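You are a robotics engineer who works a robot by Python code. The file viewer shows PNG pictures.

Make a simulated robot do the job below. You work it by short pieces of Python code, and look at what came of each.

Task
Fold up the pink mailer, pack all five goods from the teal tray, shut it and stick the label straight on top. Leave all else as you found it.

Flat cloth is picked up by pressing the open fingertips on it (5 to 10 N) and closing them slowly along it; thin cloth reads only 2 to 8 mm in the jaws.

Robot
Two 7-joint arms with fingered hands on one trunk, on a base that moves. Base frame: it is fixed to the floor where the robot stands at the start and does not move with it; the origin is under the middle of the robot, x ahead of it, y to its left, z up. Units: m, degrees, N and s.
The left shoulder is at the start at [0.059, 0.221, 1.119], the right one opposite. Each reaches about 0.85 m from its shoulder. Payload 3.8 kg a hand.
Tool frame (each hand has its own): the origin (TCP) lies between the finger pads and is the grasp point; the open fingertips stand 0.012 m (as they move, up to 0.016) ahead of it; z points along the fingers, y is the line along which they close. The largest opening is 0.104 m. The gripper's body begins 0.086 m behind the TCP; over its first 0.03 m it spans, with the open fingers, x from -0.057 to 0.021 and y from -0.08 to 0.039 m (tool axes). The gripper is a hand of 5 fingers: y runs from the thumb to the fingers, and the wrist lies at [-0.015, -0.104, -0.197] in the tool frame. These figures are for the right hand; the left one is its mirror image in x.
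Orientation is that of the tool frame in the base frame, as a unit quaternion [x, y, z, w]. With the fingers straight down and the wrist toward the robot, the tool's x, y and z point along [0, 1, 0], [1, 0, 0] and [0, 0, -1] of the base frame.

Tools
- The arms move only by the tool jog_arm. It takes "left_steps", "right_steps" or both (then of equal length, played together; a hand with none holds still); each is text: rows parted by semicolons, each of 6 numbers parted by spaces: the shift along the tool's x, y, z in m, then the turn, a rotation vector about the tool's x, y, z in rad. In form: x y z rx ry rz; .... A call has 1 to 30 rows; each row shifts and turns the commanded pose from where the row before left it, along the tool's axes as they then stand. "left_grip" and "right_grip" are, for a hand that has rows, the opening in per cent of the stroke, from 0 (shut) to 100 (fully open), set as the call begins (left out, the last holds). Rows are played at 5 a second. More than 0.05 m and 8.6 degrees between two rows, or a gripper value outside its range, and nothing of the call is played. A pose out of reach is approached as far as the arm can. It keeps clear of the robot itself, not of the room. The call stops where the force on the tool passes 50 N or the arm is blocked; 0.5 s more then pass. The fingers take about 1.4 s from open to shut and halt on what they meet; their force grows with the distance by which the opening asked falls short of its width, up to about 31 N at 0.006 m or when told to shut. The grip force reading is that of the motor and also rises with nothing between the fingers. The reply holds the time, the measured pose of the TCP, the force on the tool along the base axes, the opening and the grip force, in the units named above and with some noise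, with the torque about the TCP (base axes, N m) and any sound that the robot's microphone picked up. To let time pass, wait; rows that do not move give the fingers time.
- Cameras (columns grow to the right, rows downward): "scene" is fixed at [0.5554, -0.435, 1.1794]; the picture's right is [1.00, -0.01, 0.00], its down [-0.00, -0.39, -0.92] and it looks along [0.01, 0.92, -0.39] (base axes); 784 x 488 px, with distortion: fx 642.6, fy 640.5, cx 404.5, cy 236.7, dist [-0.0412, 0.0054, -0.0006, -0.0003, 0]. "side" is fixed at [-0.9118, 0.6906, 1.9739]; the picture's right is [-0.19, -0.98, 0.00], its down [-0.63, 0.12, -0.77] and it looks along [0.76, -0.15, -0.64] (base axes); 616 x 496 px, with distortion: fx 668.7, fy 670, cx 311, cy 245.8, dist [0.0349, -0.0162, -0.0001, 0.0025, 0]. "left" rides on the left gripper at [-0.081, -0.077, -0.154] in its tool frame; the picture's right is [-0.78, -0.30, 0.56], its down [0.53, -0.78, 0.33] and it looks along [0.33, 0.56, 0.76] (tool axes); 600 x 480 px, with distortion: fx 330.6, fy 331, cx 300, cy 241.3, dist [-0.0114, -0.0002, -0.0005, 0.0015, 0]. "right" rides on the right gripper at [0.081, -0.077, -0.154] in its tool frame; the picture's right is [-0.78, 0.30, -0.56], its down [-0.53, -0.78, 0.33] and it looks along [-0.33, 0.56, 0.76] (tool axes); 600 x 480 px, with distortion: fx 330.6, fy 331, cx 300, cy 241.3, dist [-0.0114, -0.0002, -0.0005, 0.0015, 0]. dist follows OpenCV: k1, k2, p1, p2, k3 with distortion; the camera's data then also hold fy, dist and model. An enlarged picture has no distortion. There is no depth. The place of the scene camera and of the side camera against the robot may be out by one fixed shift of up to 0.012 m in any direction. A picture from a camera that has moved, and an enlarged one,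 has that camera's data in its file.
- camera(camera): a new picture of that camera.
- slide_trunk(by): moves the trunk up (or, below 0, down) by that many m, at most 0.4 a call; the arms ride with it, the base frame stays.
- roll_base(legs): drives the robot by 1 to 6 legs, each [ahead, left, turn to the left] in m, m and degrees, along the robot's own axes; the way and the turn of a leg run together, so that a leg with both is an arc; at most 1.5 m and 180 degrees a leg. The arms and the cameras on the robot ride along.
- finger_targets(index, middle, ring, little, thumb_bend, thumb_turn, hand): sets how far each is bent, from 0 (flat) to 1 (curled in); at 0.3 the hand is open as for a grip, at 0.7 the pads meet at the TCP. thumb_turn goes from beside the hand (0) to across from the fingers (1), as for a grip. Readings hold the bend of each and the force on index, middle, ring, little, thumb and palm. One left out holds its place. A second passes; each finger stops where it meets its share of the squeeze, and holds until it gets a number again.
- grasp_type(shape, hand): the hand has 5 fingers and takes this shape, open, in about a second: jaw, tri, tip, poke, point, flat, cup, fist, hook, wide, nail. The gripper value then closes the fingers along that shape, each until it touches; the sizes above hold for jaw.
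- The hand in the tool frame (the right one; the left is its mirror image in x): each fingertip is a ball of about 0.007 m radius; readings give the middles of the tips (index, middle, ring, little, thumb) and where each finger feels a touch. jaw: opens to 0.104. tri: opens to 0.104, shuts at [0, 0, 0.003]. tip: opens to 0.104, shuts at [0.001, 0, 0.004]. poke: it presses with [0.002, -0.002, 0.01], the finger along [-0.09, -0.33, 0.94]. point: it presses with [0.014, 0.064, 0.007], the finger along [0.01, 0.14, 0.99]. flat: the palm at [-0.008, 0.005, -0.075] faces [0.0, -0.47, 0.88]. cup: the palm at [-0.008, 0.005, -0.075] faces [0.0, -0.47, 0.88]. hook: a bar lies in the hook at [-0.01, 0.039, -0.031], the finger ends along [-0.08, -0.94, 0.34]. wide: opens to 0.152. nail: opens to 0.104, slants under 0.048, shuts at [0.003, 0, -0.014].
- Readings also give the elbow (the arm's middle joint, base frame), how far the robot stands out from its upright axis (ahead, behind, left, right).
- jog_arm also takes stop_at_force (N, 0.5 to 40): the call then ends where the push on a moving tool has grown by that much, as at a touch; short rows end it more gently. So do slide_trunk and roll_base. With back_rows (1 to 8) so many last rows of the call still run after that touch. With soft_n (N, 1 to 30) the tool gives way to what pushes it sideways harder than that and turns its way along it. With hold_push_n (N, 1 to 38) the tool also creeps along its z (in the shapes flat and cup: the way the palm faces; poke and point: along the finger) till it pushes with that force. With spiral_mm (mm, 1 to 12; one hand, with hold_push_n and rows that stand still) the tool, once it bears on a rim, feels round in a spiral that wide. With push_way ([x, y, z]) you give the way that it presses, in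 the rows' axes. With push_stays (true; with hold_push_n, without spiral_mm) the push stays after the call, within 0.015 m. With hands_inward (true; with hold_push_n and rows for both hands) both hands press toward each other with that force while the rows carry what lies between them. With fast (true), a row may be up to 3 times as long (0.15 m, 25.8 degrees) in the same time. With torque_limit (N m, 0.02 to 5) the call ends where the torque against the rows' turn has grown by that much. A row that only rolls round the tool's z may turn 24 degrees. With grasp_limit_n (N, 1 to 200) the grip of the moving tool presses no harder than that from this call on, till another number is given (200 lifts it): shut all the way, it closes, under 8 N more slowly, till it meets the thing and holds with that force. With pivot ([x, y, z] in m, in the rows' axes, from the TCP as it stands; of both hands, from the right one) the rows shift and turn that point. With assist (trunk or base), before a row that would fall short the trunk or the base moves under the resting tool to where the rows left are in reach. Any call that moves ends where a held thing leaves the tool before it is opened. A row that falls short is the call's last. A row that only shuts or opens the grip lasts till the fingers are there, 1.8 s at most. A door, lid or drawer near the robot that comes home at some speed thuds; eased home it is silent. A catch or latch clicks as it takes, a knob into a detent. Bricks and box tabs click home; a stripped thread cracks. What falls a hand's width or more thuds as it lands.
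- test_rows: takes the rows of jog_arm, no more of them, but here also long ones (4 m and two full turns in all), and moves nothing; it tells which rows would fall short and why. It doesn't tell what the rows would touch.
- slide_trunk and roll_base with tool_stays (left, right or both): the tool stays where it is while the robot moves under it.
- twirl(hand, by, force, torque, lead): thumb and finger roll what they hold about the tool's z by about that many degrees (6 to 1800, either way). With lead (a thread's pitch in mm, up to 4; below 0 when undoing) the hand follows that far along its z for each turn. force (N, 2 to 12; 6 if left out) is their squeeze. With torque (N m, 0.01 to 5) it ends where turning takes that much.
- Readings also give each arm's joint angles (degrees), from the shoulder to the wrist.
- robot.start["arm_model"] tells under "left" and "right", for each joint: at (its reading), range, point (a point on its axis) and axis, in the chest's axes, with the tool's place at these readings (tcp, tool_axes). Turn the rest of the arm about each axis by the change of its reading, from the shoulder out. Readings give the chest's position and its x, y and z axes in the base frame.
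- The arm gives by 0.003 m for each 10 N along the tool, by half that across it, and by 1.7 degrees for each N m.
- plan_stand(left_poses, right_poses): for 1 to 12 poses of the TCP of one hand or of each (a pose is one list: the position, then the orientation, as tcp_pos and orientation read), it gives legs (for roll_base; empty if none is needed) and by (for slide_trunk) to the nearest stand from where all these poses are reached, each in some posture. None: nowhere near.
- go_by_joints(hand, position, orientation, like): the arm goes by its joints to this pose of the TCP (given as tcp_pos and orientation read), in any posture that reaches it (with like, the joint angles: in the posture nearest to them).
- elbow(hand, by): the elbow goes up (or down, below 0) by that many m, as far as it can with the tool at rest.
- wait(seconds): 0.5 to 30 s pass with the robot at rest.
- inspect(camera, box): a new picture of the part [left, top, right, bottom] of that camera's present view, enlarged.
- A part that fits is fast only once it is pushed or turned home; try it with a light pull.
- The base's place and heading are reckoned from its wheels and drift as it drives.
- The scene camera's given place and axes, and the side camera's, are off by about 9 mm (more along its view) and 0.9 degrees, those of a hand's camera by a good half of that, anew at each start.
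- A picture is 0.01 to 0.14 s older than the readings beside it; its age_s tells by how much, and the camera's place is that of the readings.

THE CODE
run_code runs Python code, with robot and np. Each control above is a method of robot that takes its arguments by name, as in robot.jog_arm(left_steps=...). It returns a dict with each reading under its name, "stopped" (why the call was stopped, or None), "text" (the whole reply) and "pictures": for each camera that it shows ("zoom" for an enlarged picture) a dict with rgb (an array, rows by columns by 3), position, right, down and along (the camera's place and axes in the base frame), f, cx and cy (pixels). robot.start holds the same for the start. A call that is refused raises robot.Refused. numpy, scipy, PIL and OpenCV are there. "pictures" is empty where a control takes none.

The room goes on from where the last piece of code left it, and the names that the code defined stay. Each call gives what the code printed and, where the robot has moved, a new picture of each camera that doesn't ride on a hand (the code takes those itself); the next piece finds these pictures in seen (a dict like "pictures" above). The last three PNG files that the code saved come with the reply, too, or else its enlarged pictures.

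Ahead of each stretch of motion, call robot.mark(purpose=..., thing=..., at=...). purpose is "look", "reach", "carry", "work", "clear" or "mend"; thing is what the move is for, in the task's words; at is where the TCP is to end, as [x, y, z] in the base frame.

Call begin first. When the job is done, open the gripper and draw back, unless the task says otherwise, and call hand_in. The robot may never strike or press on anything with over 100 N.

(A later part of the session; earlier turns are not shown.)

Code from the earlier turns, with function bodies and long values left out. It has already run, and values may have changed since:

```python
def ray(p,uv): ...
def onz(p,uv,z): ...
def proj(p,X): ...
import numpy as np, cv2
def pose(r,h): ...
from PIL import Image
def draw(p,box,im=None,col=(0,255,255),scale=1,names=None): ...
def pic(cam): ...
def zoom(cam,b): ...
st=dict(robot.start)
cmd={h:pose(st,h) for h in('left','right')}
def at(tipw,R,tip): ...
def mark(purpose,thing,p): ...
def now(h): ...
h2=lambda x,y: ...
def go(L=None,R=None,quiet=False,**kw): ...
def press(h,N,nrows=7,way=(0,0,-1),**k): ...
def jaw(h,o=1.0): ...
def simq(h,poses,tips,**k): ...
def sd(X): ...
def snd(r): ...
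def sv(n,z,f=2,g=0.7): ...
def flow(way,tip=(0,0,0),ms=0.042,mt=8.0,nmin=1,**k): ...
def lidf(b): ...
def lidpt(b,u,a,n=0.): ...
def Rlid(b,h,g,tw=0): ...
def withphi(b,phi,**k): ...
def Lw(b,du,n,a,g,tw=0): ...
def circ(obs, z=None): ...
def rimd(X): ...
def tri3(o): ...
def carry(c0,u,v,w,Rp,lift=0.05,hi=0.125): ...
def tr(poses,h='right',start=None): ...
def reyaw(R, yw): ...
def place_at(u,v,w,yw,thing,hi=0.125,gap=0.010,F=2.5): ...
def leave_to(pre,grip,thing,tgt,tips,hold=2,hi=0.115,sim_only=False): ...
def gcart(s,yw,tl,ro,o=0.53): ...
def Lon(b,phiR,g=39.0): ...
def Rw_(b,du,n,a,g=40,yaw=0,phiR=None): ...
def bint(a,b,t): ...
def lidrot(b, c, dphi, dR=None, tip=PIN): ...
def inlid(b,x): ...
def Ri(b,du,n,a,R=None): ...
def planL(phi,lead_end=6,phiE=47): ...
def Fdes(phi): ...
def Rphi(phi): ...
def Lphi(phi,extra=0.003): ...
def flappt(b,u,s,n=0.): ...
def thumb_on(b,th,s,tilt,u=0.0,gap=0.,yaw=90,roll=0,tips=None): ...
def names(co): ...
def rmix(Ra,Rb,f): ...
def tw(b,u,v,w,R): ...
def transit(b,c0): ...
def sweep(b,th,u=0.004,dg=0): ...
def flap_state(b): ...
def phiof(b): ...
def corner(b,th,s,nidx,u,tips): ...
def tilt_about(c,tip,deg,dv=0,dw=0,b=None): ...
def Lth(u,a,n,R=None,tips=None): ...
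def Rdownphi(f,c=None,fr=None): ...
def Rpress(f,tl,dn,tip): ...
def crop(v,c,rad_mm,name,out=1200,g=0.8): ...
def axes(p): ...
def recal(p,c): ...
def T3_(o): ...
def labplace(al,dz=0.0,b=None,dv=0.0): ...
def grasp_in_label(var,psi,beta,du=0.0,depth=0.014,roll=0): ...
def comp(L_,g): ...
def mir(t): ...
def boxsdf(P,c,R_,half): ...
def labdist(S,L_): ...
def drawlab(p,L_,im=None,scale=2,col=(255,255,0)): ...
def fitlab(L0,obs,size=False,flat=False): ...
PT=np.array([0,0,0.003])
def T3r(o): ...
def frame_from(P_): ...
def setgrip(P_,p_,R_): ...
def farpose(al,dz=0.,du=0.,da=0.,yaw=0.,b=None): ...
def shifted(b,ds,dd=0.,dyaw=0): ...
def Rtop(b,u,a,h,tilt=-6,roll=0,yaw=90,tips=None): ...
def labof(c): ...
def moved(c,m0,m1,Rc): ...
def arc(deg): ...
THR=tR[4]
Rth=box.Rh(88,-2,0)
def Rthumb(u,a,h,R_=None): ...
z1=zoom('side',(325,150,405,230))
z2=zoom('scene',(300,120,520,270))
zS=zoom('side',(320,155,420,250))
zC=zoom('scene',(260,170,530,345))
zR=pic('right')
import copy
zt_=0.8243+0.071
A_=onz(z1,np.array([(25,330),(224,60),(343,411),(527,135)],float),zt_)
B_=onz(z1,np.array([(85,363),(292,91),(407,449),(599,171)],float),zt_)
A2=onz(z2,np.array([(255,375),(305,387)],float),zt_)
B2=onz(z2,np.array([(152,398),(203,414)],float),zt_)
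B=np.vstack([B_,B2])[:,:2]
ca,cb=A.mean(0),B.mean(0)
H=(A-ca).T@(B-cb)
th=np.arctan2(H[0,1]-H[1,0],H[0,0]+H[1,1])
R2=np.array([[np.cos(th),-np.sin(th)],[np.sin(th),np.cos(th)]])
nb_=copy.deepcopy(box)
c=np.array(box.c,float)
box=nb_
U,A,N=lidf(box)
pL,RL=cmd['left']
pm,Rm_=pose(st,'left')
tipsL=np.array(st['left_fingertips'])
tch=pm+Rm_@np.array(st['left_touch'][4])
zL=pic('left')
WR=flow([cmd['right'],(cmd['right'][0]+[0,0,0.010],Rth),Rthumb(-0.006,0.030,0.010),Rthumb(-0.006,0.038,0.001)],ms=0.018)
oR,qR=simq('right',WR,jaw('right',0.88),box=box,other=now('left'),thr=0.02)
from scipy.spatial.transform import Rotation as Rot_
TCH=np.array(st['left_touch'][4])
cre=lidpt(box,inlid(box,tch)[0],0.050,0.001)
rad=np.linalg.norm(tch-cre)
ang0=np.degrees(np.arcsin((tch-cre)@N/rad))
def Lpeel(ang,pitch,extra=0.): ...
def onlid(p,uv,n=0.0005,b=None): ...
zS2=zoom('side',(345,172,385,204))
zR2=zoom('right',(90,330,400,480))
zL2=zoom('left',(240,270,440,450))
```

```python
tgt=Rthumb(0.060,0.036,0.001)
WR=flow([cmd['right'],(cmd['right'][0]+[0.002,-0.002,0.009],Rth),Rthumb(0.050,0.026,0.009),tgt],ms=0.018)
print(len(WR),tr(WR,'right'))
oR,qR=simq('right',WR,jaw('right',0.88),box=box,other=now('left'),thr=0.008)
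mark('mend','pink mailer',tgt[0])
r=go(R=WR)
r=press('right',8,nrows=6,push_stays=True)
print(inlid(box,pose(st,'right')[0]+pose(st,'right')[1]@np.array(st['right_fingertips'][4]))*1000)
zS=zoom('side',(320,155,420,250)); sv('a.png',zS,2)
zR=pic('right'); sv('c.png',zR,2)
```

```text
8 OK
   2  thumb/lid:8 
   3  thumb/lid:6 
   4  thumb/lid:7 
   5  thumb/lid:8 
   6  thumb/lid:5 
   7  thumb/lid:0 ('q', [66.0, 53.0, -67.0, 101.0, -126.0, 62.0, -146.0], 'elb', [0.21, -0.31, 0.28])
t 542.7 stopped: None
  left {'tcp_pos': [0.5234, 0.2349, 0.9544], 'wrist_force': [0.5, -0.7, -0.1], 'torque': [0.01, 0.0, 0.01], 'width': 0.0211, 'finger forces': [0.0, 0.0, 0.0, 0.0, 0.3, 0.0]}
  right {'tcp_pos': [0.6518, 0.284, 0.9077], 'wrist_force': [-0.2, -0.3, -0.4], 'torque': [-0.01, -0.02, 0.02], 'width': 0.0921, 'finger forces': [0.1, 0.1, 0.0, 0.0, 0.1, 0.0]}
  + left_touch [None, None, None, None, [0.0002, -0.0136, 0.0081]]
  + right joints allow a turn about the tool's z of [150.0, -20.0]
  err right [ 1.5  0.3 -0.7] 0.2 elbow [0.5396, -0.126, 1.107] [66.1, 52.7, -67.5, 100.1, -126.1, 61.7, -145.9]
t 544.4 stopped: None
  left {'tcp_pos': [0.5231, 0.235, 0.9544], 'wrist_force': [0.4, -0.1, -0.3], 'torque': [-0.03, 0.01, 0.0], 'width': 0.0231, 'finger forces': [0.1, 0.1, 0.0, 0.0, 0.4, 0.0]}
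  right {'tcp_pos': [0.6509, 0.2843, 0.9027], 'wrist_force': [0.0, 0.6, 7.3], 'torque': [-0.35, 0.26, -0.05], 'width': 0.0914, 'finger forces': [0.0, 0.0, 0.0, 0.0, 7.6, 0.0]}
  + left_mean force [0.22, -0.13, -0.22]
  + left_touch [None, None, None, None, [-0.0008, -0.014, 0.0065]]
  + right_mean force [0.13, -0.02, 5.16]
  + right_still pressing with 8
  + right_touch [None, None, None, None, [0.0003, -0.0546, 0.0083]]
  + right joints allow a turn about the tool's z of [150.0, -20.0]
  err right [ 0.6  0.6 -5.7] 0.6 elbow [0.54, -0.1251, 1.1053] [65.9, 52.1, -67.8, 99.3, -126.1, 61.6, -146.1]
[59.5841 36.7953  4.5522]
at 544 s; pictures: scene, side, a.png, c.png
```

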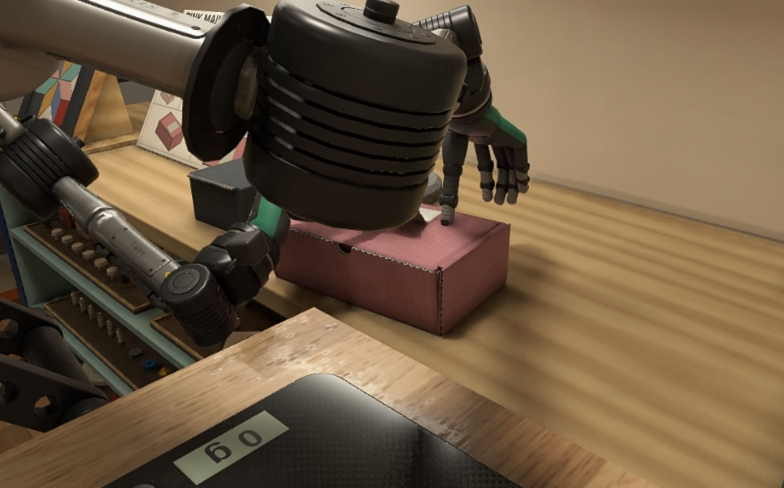

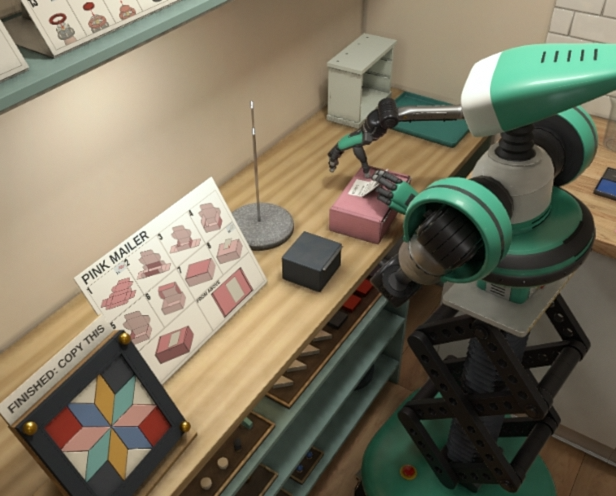

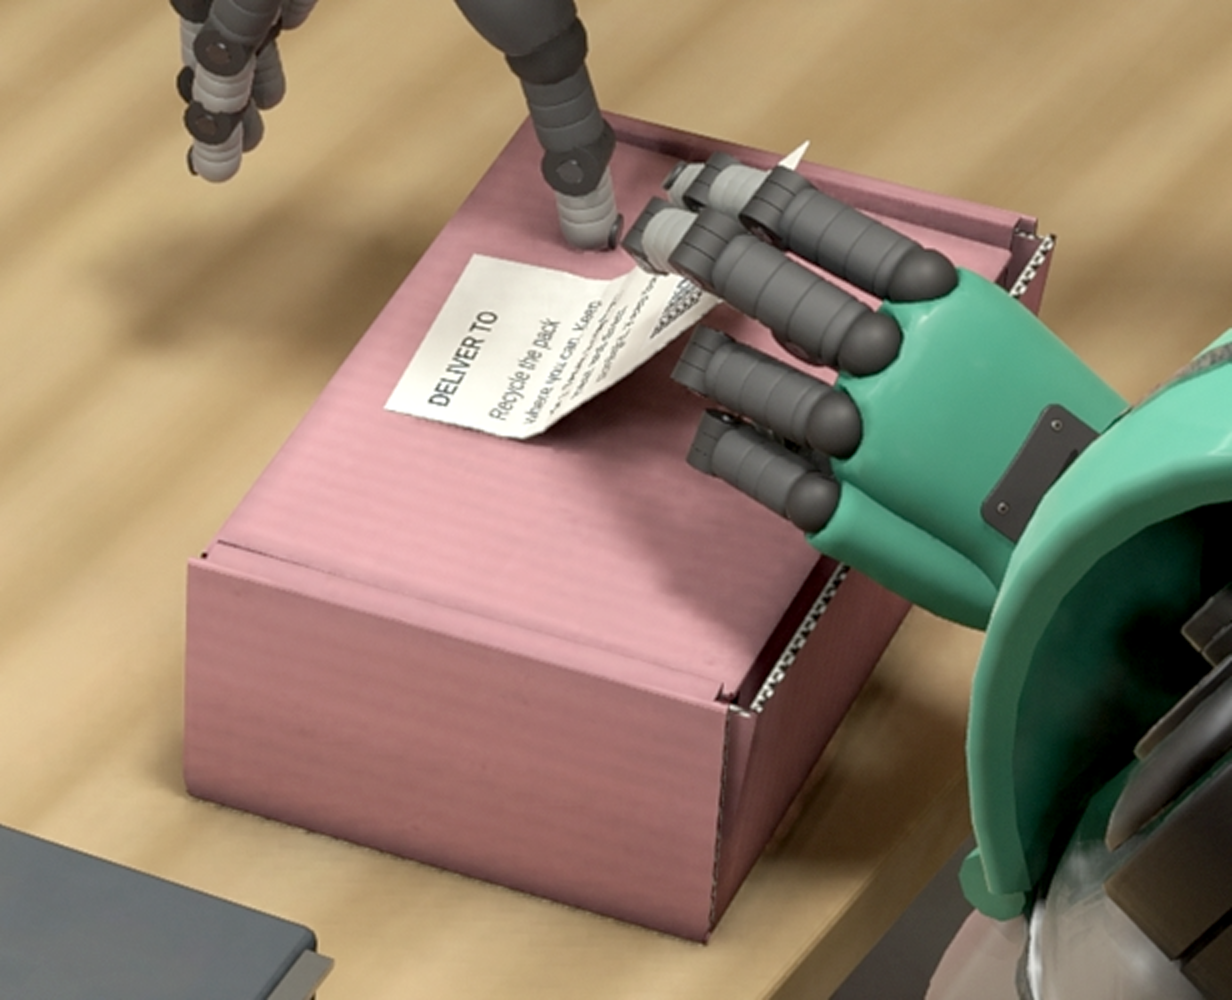

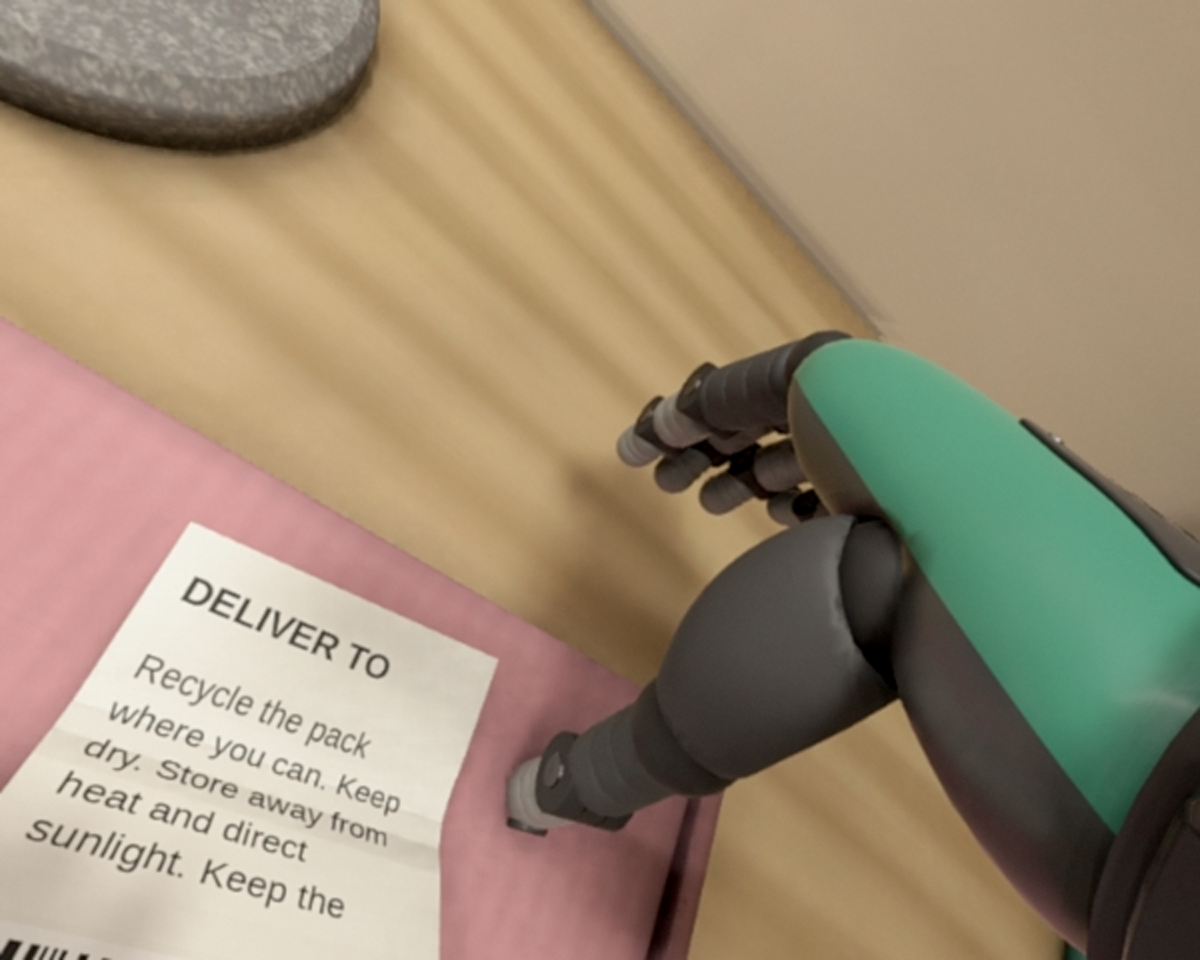

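```python
from scipy.ndimage import map_coordinates, gaussian_filter
def rect(p,u0,u1,a0,a1,n=0.0005,res=0.0002,b=None):
    b=b or box; us=np.arange(u0,u1,res); as_=np.arange(a0,a1,res); U,A,N=lidf(b); x0=lidpt(b,0,0,n)
    X=x0+us[None,:,None]*U+as_[:,None,None]*A
    uv=np.array(proj(p,X.reshape(-1,3))).reshape(len(as_),len(us),2)
    im=np.stack([map_coordinates(p['rgb'][...,c].astype(float),[uv[...,1],uv[...,0]],order=1,cval=0) for c in range(3)],-1)
    return im,us,as_
def edge_a(p,u0,u1,a0,a1,kind,n=0.0005):
    im,us,as_=rect(p,u0,u1,a0,a1,n)
    s=im.sum(-1)+1e-6
    f={'label':im[...,1]/s,'back':(im[...,1]-im[...,2])/s}[kind]
    f=gaussian_filter(f,(2,4)); g=np.abs(np.gradient(f,axis=0)); g[:4]=0; g[-4:]=0
    a=as_[g.argmax(0)]; k=np.ones(len(us),bool)
    for it in range(4):
        c=np.polyfit(us[k],a[k],1); e=a-np.polyval(c,us); k=np.abs(e)<max(2*np.std(e[k]),0.0002)
    return round(float(np.degrees(np.arctan(c[0]))),2),round(float(c[1]*1000),1),round(float(np.std(e[k])*1000),2)
def angles(zr=None,zs=None):
    if zr is not None:
        b_=edge_a(zr,-0.05,0.06,-0.010,0.005,'back',-0.001); l_=edge_a(zr,-0.033,0.030,0.004,0.0215,'label'); print('R cam back',b_,'label',l_,'rel',round(l_[0]-b_[0],2),round(l_[1]-b_[1],1))
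    if zs is not None:
        b_=edge_a(zs,-0.09,0.08,-0.008,0.007,'back',-0.001); l_=edge_a(zs,-0.033,0.030,0.006,0.0235,'label'); print('side back',b_,'label',l_,'rel',round(l_[0]-b_[0],2),round(l_[1]-b_[1],1))
angles(zR,zS)
U,A,N=lidf(box); piv=lidpt(box,0,0.025,0)
def swingL(deg,c=None):
    c=c or cmd['left']; Q=Rot_.from_rotvec(N*np.radians(deg)).as_matrix(); return (piv+Q@(c[0]-piv),Q@c[1])
W=[swingL(-4*s) for s in (0.15,0.4,0.65,0.88,1,1)]
mark('mend','label',W[-1][0])
r=go(L=W)
zS=zoom('side',(320,155,420,250)); sv('a.png',zS,2)
zR=pic('right'); sv('c.png',zR,2); zL2=zoom('left',(240,270,440,450)); sv('b.png',zL2,2,0.6)
angles(zR,zS)
```

```text
R cam back (0.51, -1.0, 0.09) label (-3.55, 13.7, 0.06) rel -4.06 14.7
side back (0.04, 0.1, 0.08) label (-3.77, 15.2, 0.06) rel -3.81 15.1
t 546.6 stopped: None
  left {'tcp_pos': [0.5198, 0.2383, 0.9561], 'wrist_force': [0.8, -0.2, 0.2], 'torque': [-0.02, -0.02, 0.01], 'width': 0.0213, 'finger forces': [0.1, 0.0, 0.1, 0.0, 0.1, 0.1]}
  right {'tcp_pos': [0.6504, 0.2838, 0.9028], 'wrist_force': [-0.6, -0.6, 7.7], 'torque': [-0.37, 0.28, 0.0], 'width': 0.0903, 'finger forces': [0.1, 0.0, 0.0, 0.0, 8.3, 0.0]}
  + right_still pressing with 8
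  + right_touch [None, None, None, None, [0.0007, -0.0569, 0.0083]]
  + left joints allow a turn about the tool's z of [280.0, -20.0]
  err left [ 0.6 -0.8 -0.4] 0.4 elbow [0.1277, 0.3212, 0.946] [35.3, -4.7, -89.3, 77.2, -82.5, -99.3, 137.1]
R cam back (0.47, -1.1, 0.08) label (-3.59, 13.6, 0.06) rel -4.06 14.7
side back (0.07, 0.1, 0.07) label (-3.83, 15.1, 0.06) rel -3.9 15.0
at 547 s; pictures: scene, side, a.png, c.png, b.png
```

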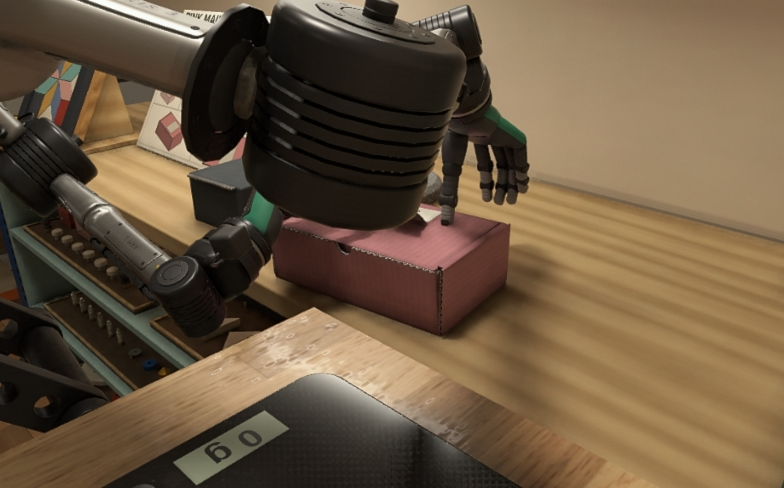

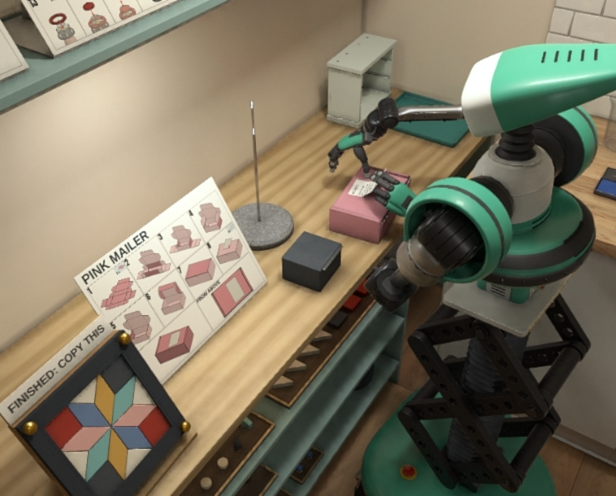

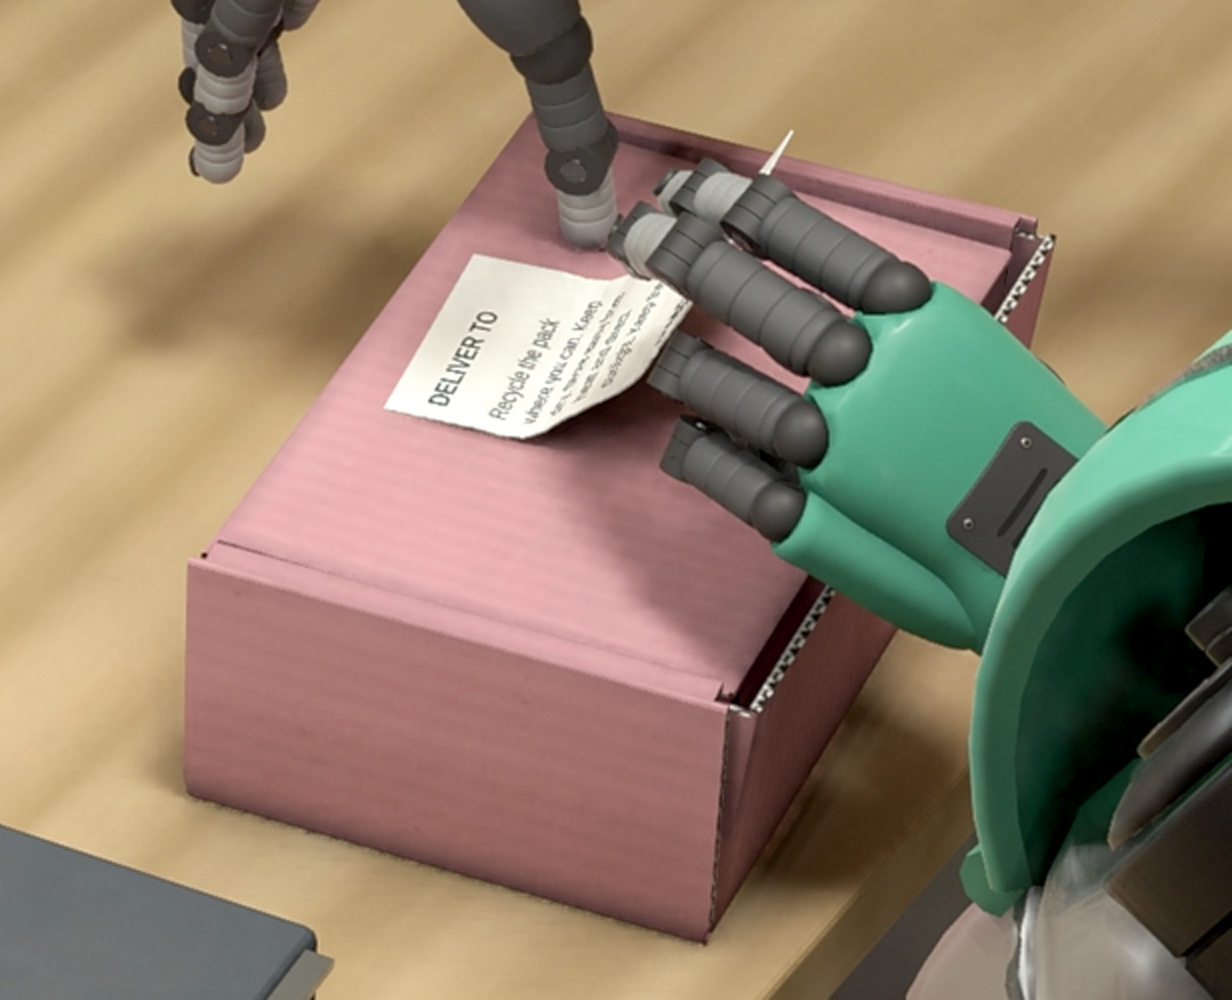

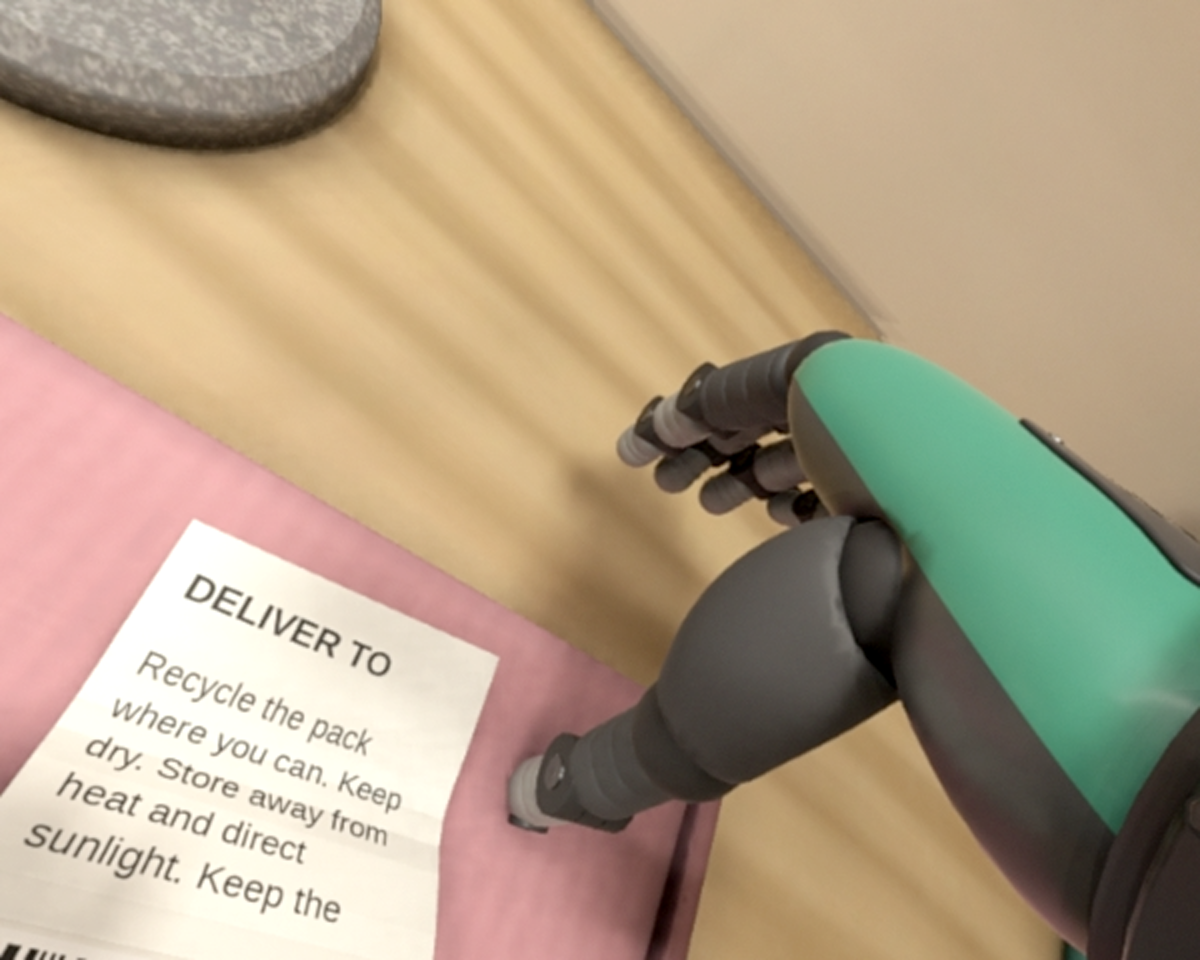

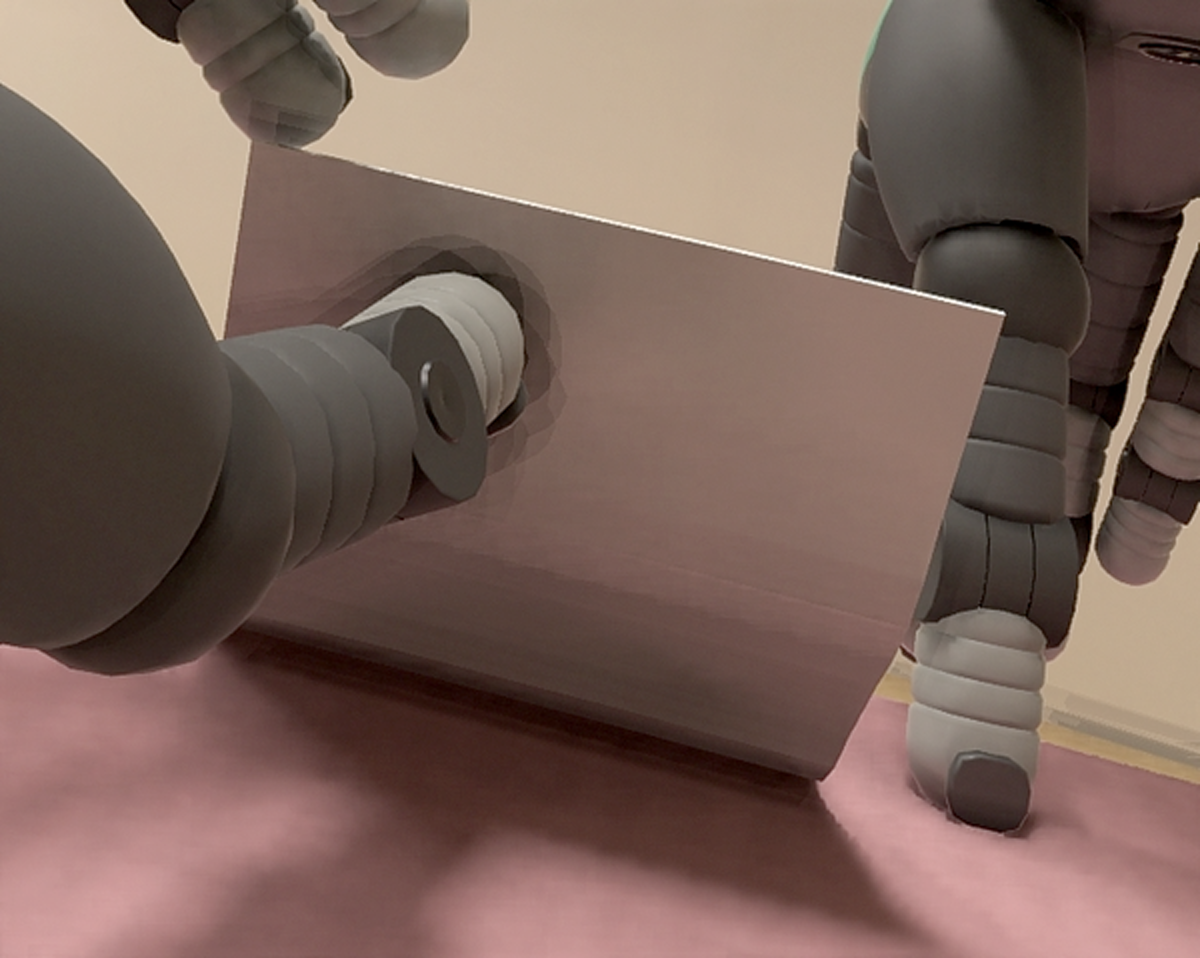

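```python
def labstate(tag=''):
    global zS,zR,zL2,zS2
    zS=zoom('side',(320,155,420,250)); zS2=zoom('side',(345,165,395,205)); sv('a.png',zS2,2)
    zR=pic('right'); sv('c.png',zR,2); zL2=zoom('left',(240,270,440,450)); sv('b.png',zL2,2,0.6)
    angles(zR,zS)
    p_,R_=pose(st,'left'); print('L thumb',(inlid(box,p_+R_@np.array(st['left_fingertips'][4]))*1000).round(1),'TCP',(inlid(box,p_)*1000).round(1))
def shiftL(du,da,dn,c=None):
    c=c or cmd['left']; U,A,N=lidf(box); return (c[0]+du*U+da*A+dn*N,c[1])
p_,R_=pose(st,'left'); t0=inlid(box,p_+R_@TCH); print(t0*1000)
r0=np.hypot(t0[1]-0.0475,t0[2]); an0=np.arctan2(t0[2],t0[1]-0.0475)
W=[]
for s in (0.15,0.4,0.65,0.88,1,1,1,1):
    rr=r0+0.0035*s; an=an0+np.radians(11)*s
    W.append(shiftL(0,0.0475+rr*np.cos(an)-t0[1],rr*np.sin(an)-t0[2]))
simq('left',W[-1:],tipsL,box=box,other=now('right'),thr=0.02)
mark('mend','label',W[-1][0])
r=go(L=W); snd(r)
labstate()
```

```text
[-7.1767 91.0633 52.3925]
   0   ('q', [36.0, -4.0, -88.0, 79.0, -82.0, -98.0, 136.0], 'elb', [-0.39, -0.18, 0.12])
t 548.3 stopped: None
  left {'tcp_pos': [0.5257, 0.2458, 0.9685], 'wrist_force': [-1.1, 0.0, 0.2], 'torque': [-0.01, -0.01, 0.01], 'width': 0.0213, 'finger forces': [0.1, 0.0, 0.0, 0.0, 0.1, 0.0]}
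  right {'tcp_pos': [0.6492, 0.2846, 0.9026], 'wrist_force': [-1.2, -2.6, 8.6], 'torque': [-0.41, 0.31, -0.01], 'width': 0.0908, 'finger forces': [0.1, 0.0, 0.1, 0.0, 8.7, 0.0]}
  + left_mean force [-0.25, 0.3, 0.23]
  + right_mean force [-1.13, -1.44, 8.65]
  + right_still pressing with 8
  + right_touch [None, None, None, None, [0.0015, -0.0566, 0.0094]]
  + left joints allow a turn about the tool's z of [290.0, -30.0]
  err left [ 1.5 -0.2  1.1] 0.4 elbow [0.1276, 0.3247, 0.9464] [36.4, -4.2, -88.1, 78.5, -81.8, -98.1, 136.1]
R cam back (0.47, -1.1, 0.09) label (-3.61, 13.6, 0.06) rel -4.08 14.7
side back (0.08, 0.0, 0.09) label (-3.83, 15.1, 0.06) rel -3.91 15.1
L thumb [-6.9 86.5 58.7] TCP [-18.4  81.5  73.6]
at 548 s; pictures: scene, side, a.png, c.png, b.png
```

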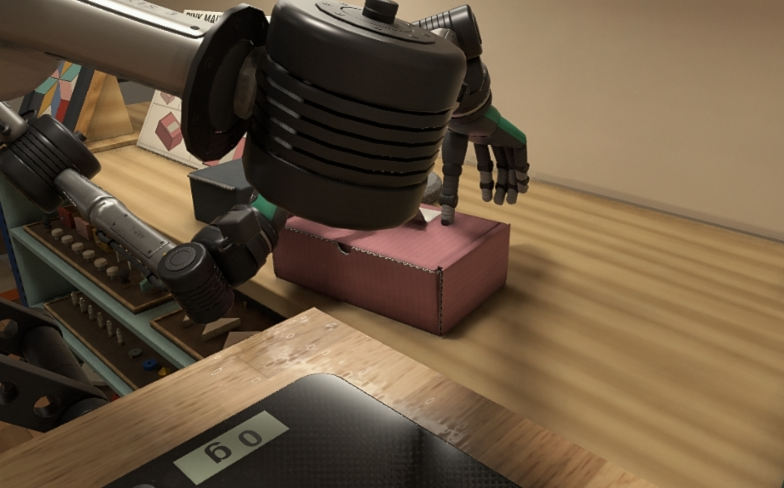

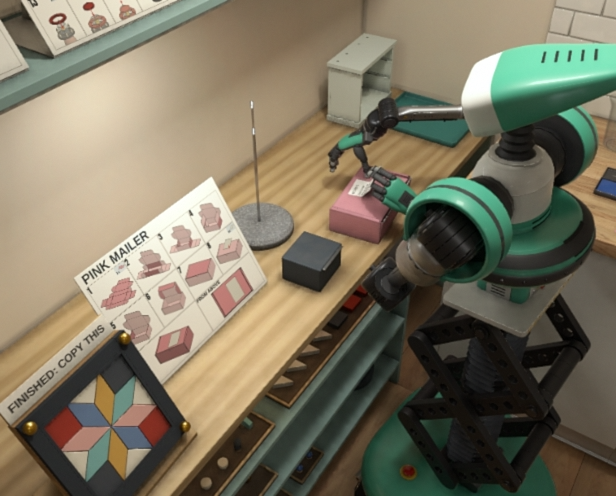

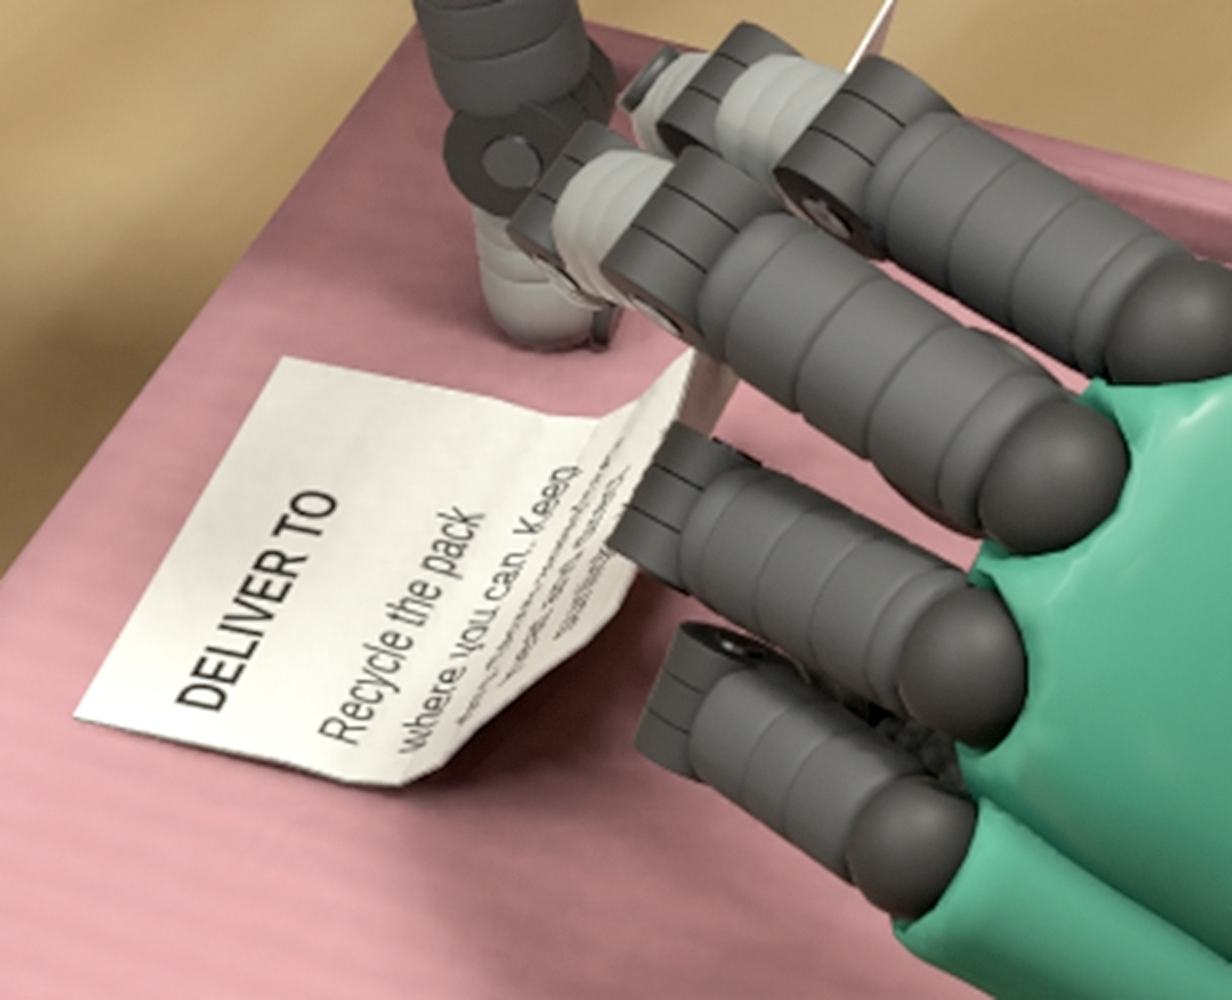

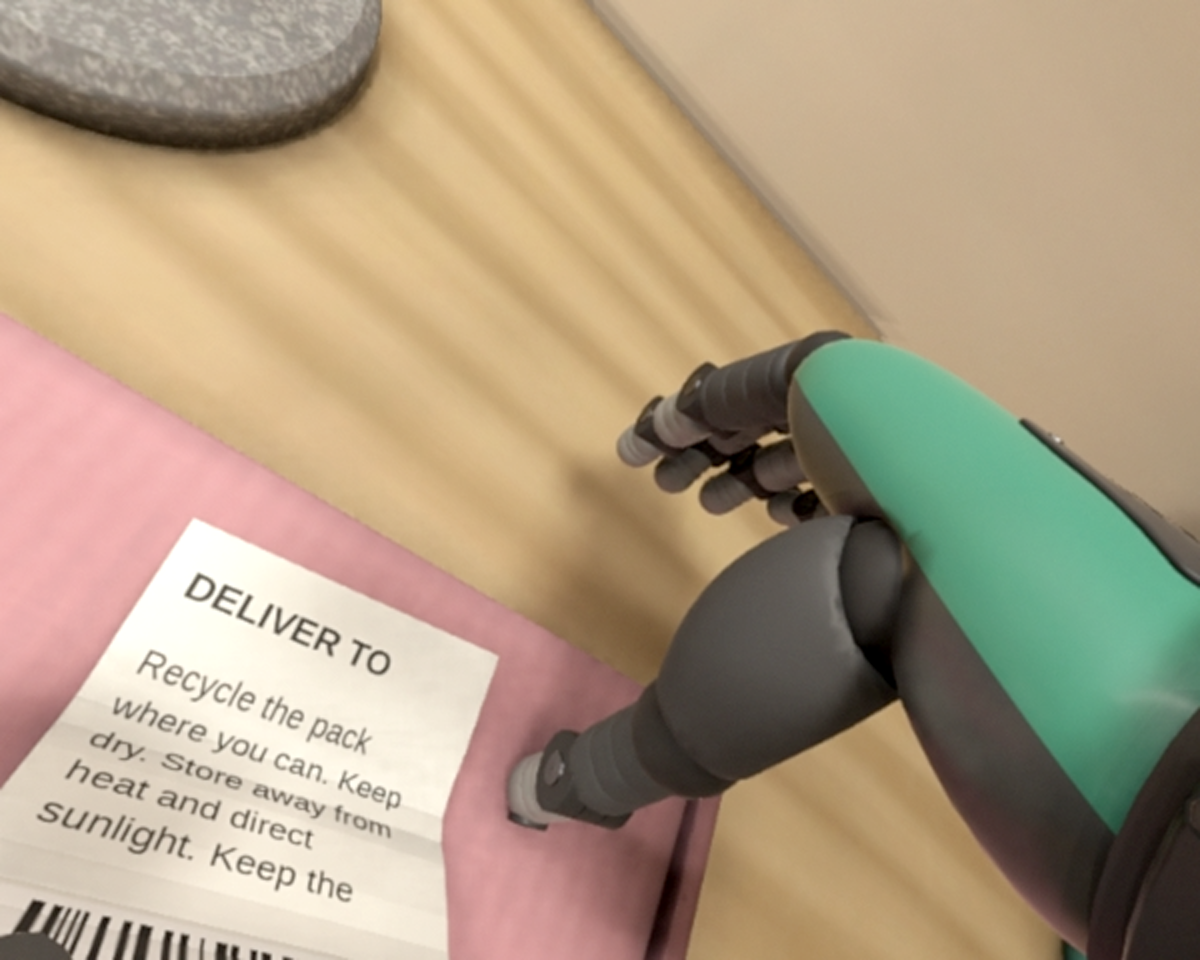

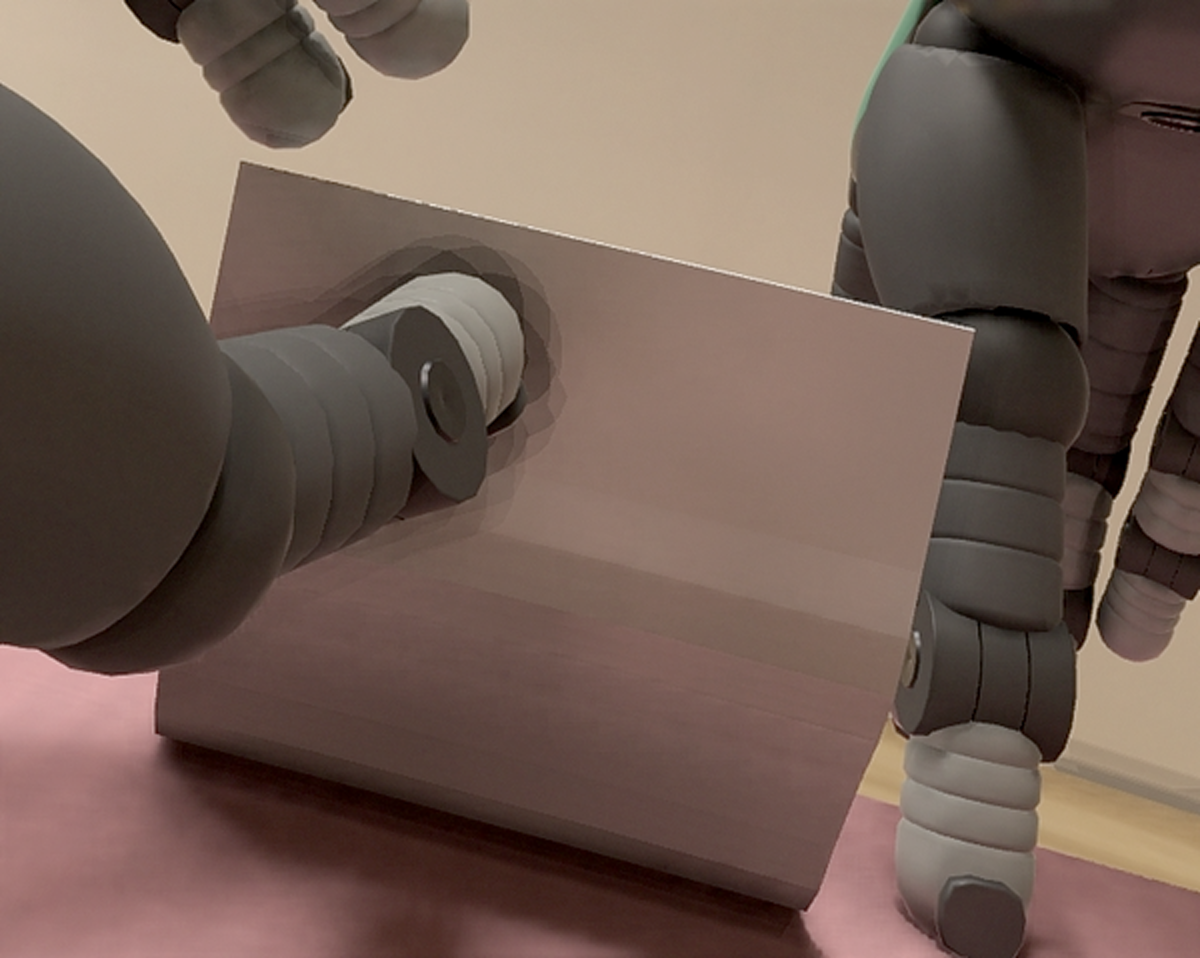

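```python
U,A,N=lidf(box)
print('near R',[ (inlid(box,T3r(o)[0])*1000).round(1) for o in ([(zL2,h2(973,329)),(zS2,h2(897,-8))],)], )
print('crease R',(inlid(box,T3r([(zL2,h2(808,909)),(zS2,h2(603,417)),(zR,h2(443,815))])[0])*1000).round(1))
def Rnat(al,az=0.,roll=0.,skew=4.0):
    Q=Rot_.from_rotvec(N*np.radians(skew)).as_matrix(); U_,A_=Q@U,Q@A
    al=np.radians(al); d=-A_*np.cos(al)-N*np.sin(al); n_=-A_*np.sin(al)+N*np.cos(al)
    R_=np.column_stack([np.cross(n_,d),n_,d])
    return Rot_.from_rotvec(-n_*np.radians(az)).as_matrix()@R_@Rot_.from_rotvec([0,0,np.radians(roll)]).as_matrix()
def labpt(al,rad,du=0.,a0=0.0475,skew=4.0):
    Q=Rot_.from_rotvec(N*np.radians(skew)).as_matrix(); al=np.radians(al)
    return lidpt(box,0.0022,a0,0.0005)+Q@(du*U+rad*(np.cos(al)*A+np.sin(al)*N))
oth=now('right')
t0_=mir(tri3(0.0))
for alh,az in ((50,0),(50,15),(50,25),(40,15),(40,25),(30,20)):
    R_=Rnat(alh,az); P1=at(labpt(56,0.068,-0.010),R_,PT)
    W=flow([cmd['left'],P1],tip=tuple(tipsL[4]),ms=0.02)
    W2=[(P1[0]+N*s,R_) for s in (0.008,0.016)]
    print(alh,az,(box.R.T@R_).round(2).tolist(),len(W),tr(W+W2,'left'))
    o,q=simq('left',W,tipsL,box=box,other=oth,thr=0.02,every=3)
    simq('left',W2,t0_,box=box,other=oth,thr=0.03,q0=q,every=2)
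```

```text
near R [array([42.7, 78.2, 71.2])]
crease R [40.8 49.9  3. ]
50 0 [[-1.0, -0.05, -0.04], [-0.07, 0.73, 0.68], [-0.0, 0.69, -0.73]] 9 OK
   8   ('q', [35.0, -17.0, -76.0, 83.0, -57.0, -103.0, 77.0], 'elb', [-0.33, -0.21, 0.14])
   0  middle/other_cam:26 
   1  middle/other_cam:20 ('q', [36.0, -18.0, -75.0, 84.0, -57.0, -104.0, 74.0], 'elb', [-0.33, -0.2, 0.14])
50 15 [[-0.98, -0.05, 0.21], [0.11, 0.73, 0.68], [-0.19, 0.69, -0.7]] 8 OK
   7   ('q', [35.0, -6.0, -78.0, 96.0, -53.0, -94.0, 85.0], 'elb', [-0.38, -0.19, 0.13])
   0  middle/other_cam:26 
   1  middle/other_cam:20 index/other_cam:26 ('q', [36.0, -7.0, -77.0, 97.0, -53.0, -95.0, 83.0], 'elb', [-0.37, -0.19, 0.13])
50 25 [[-0.92, -0.05, 0.38], [0.23, 0.73, 0.65], [-0.31, 0.69, -0.66]] 7 OK
   6   ('q', [36.0, 1.0, -79.0, 102.0, -51.0, -87.0, 93.0], 'elb', [-0.41, -0.17, 0.12])
   0  middle/other_cam:27 index/other_cam:30 
   1  middle/other_cam:21 index/other_cam:25 ('q', [37.0, 0.0, -79.0, 103.0, -50.0, -88.0, 91.0], 'elb', [-0.41, -0.17, 0.13])
40 15 [[-0.98, -0.04, 0.21], [0.14, 0.6, 0.79], [-0.16, 0.8, -0.58]] 7 OK
   6   ('q', [36.0, -6.0, -82.0, 91.0, -62.0, -94.0, 89.0], 'elb', [-0.38, -0.19, 0.13])
   1  middle/other_cam:26 ('q', [37.0, -6.0, -82.0, 93.0, -61.0, -94.0, 87.0], 'elb', [-0.38, -0.18, 0.13])
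40 25 [[-0.93, -0.04, 0.37], [0.27, 0.6, 0.75], [-0.26, 0.8, -0.54]] 6 OK
   5   ('q', [37.0, 1.0, -84.0, 98.0, -60.0, -87.0, 97.0], 'elb', [-0.41, -0.17, 0.12])
   1  middle/other_cam:26 ('q', [38.0, 1.0, -83.0, 100.0, -59.0, -88.0, 94.0], 'elb', [-0.41, -0.17, 0.13])
30 20 [[-0.96, -0.03, 0.28], [0.24, 0.45, 0.86], [-0.16, 0.89, -0.42]] 6 OK
   5   ('q', [38.0, -2.0, -87.0, 90.0, -69.0, -91.0, 96.0], 'elb', [-0.4, -0.17, 0.13])
   1   ('q', [38.0, -2.0, -87.0, 92.0, -69.0, -91.0, 94.0], 'elb', [-0.4, -0.17, 0.13])
at 548 s; pictures: scene, side
```

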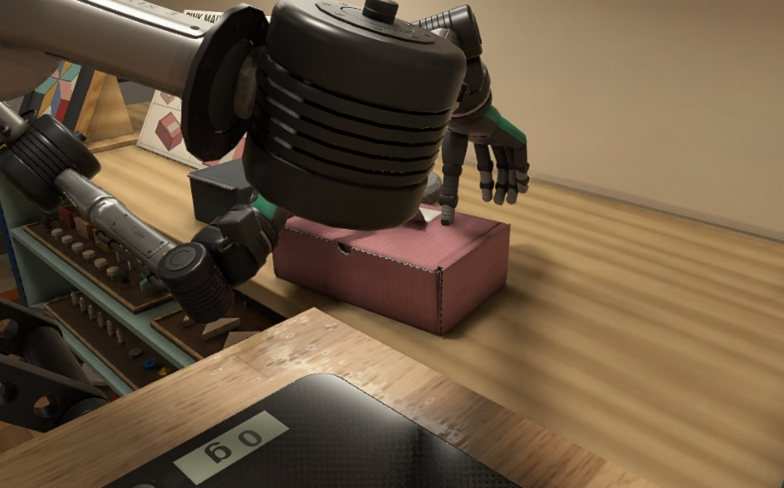

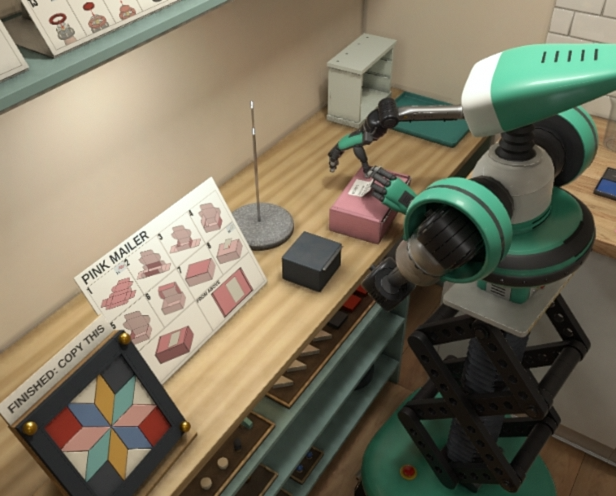

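```python
Rn_=Rnat(50,15); P1=at(labpt(56,0.0675,0.001),Rn_,PT)
W=flow([cmd['left'],P1],tip=tuple(tipsL[4]),ms=0.02)
for p_,R_ in W:
    print([(inlid(box,p_+R_@tipsL[i])*1000).round(0).tolist() for i in (0,1,4)])
o,q=simq('left',W,tipsL,box=box,other=now('right'),thr=0.02)
mark('mend','label',P1[0])
r=go(L=W); snd(r)
labstate()
zL=pic('left'); sv('b.png',zL,2)
```

```text
[[-19.0, 74.0, 88.0], [-32.0, 70.0, 79.0], [-7.0, 88.0, 58.0]]
[[-15.0, 74.0, 87.0], [-28.0, 70.0, 78.0], [-5.0, 89.0, 57.0]]
[[-10.0, 74.0, 84.0], [-24.0, 70.0, 77.0], [-3.0, 91.0, 55.0]]
[[-4.0, 73.0, 81.0], [-19.0, 70.0, 75.0], [-0.0, 92.0, 52.0]]
[[1.0, 73.0, 78.0], [-14.0, 70.0, 72.0], [2.0, 94.0, 50.0]]
[[6.0, 73.0, 74.0], [-10.0, 70.0, 70.0], [5.0, 96.0, 48.0]]
[[9.0, 73.0, 71.0], [-7.0, 70.0, 68.0], [6.0, 97.0, 46.0]]
[[12.0, 73.0, 68.0], [-4.0, 70.0, 66.0], [8.0, 98.0, 45.0]]
   7   ('q', [36.0, -8.0, -78.0, 93.0, -53.0, -93.0, 86.0], 'elb', [-0.37, -0.19, 0.13])
t 550.4 stopped: None
  left {'tcp_pos': [0.5433, 0.2294, 0.9525], 'wrist_force': [-0.2, -0.7, -0.3], 'torque': [0.02, -0.01, 0.02], 'width': 0.0213, 'finger forces': [0.1, 0.0, 0.1, 0.0, 0.0, 0.1]}
  right {'tcp_pos': [0.6493, 0.2846, 0.9028], 'wrist_force': [-1.2, -1.9, 8.1], 'torque': [-0.4, 0.27, 0.03], 'width': 0.0914, 'finger forces': [0.0, 0.0, 0.1, 0.0, 8.1, 0.0]}
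  + right_still pressing with 8
  + right_touch [None, None, None, None, [0.0012, -0.0552, 0.0086]]
  + left joints allow a turn about the tool's z of [230.0, -20.0]
  err left [ 1.1  1.1 -0.8] 0.3 elbow [0.1696, 0.3366, 0.9785] [45.3, -7.0, -84.4, 92.6, -43.0, -100.2, 91.6]
R cam back (0.45, -1.0, 0.08) label (-3.59, 13.7, 0.06) rel -4.04 14.7
side back (0.06, 0.0, 0.11) label (-3.8, 15.1, 0.06) rel -3.86 15.1
L thumb [ 6.8 98.4 43.3] TCP [ 5.5 85.5 57.8]
at 550 s; pictures: scene, side, a.png, c.png, b.png
```

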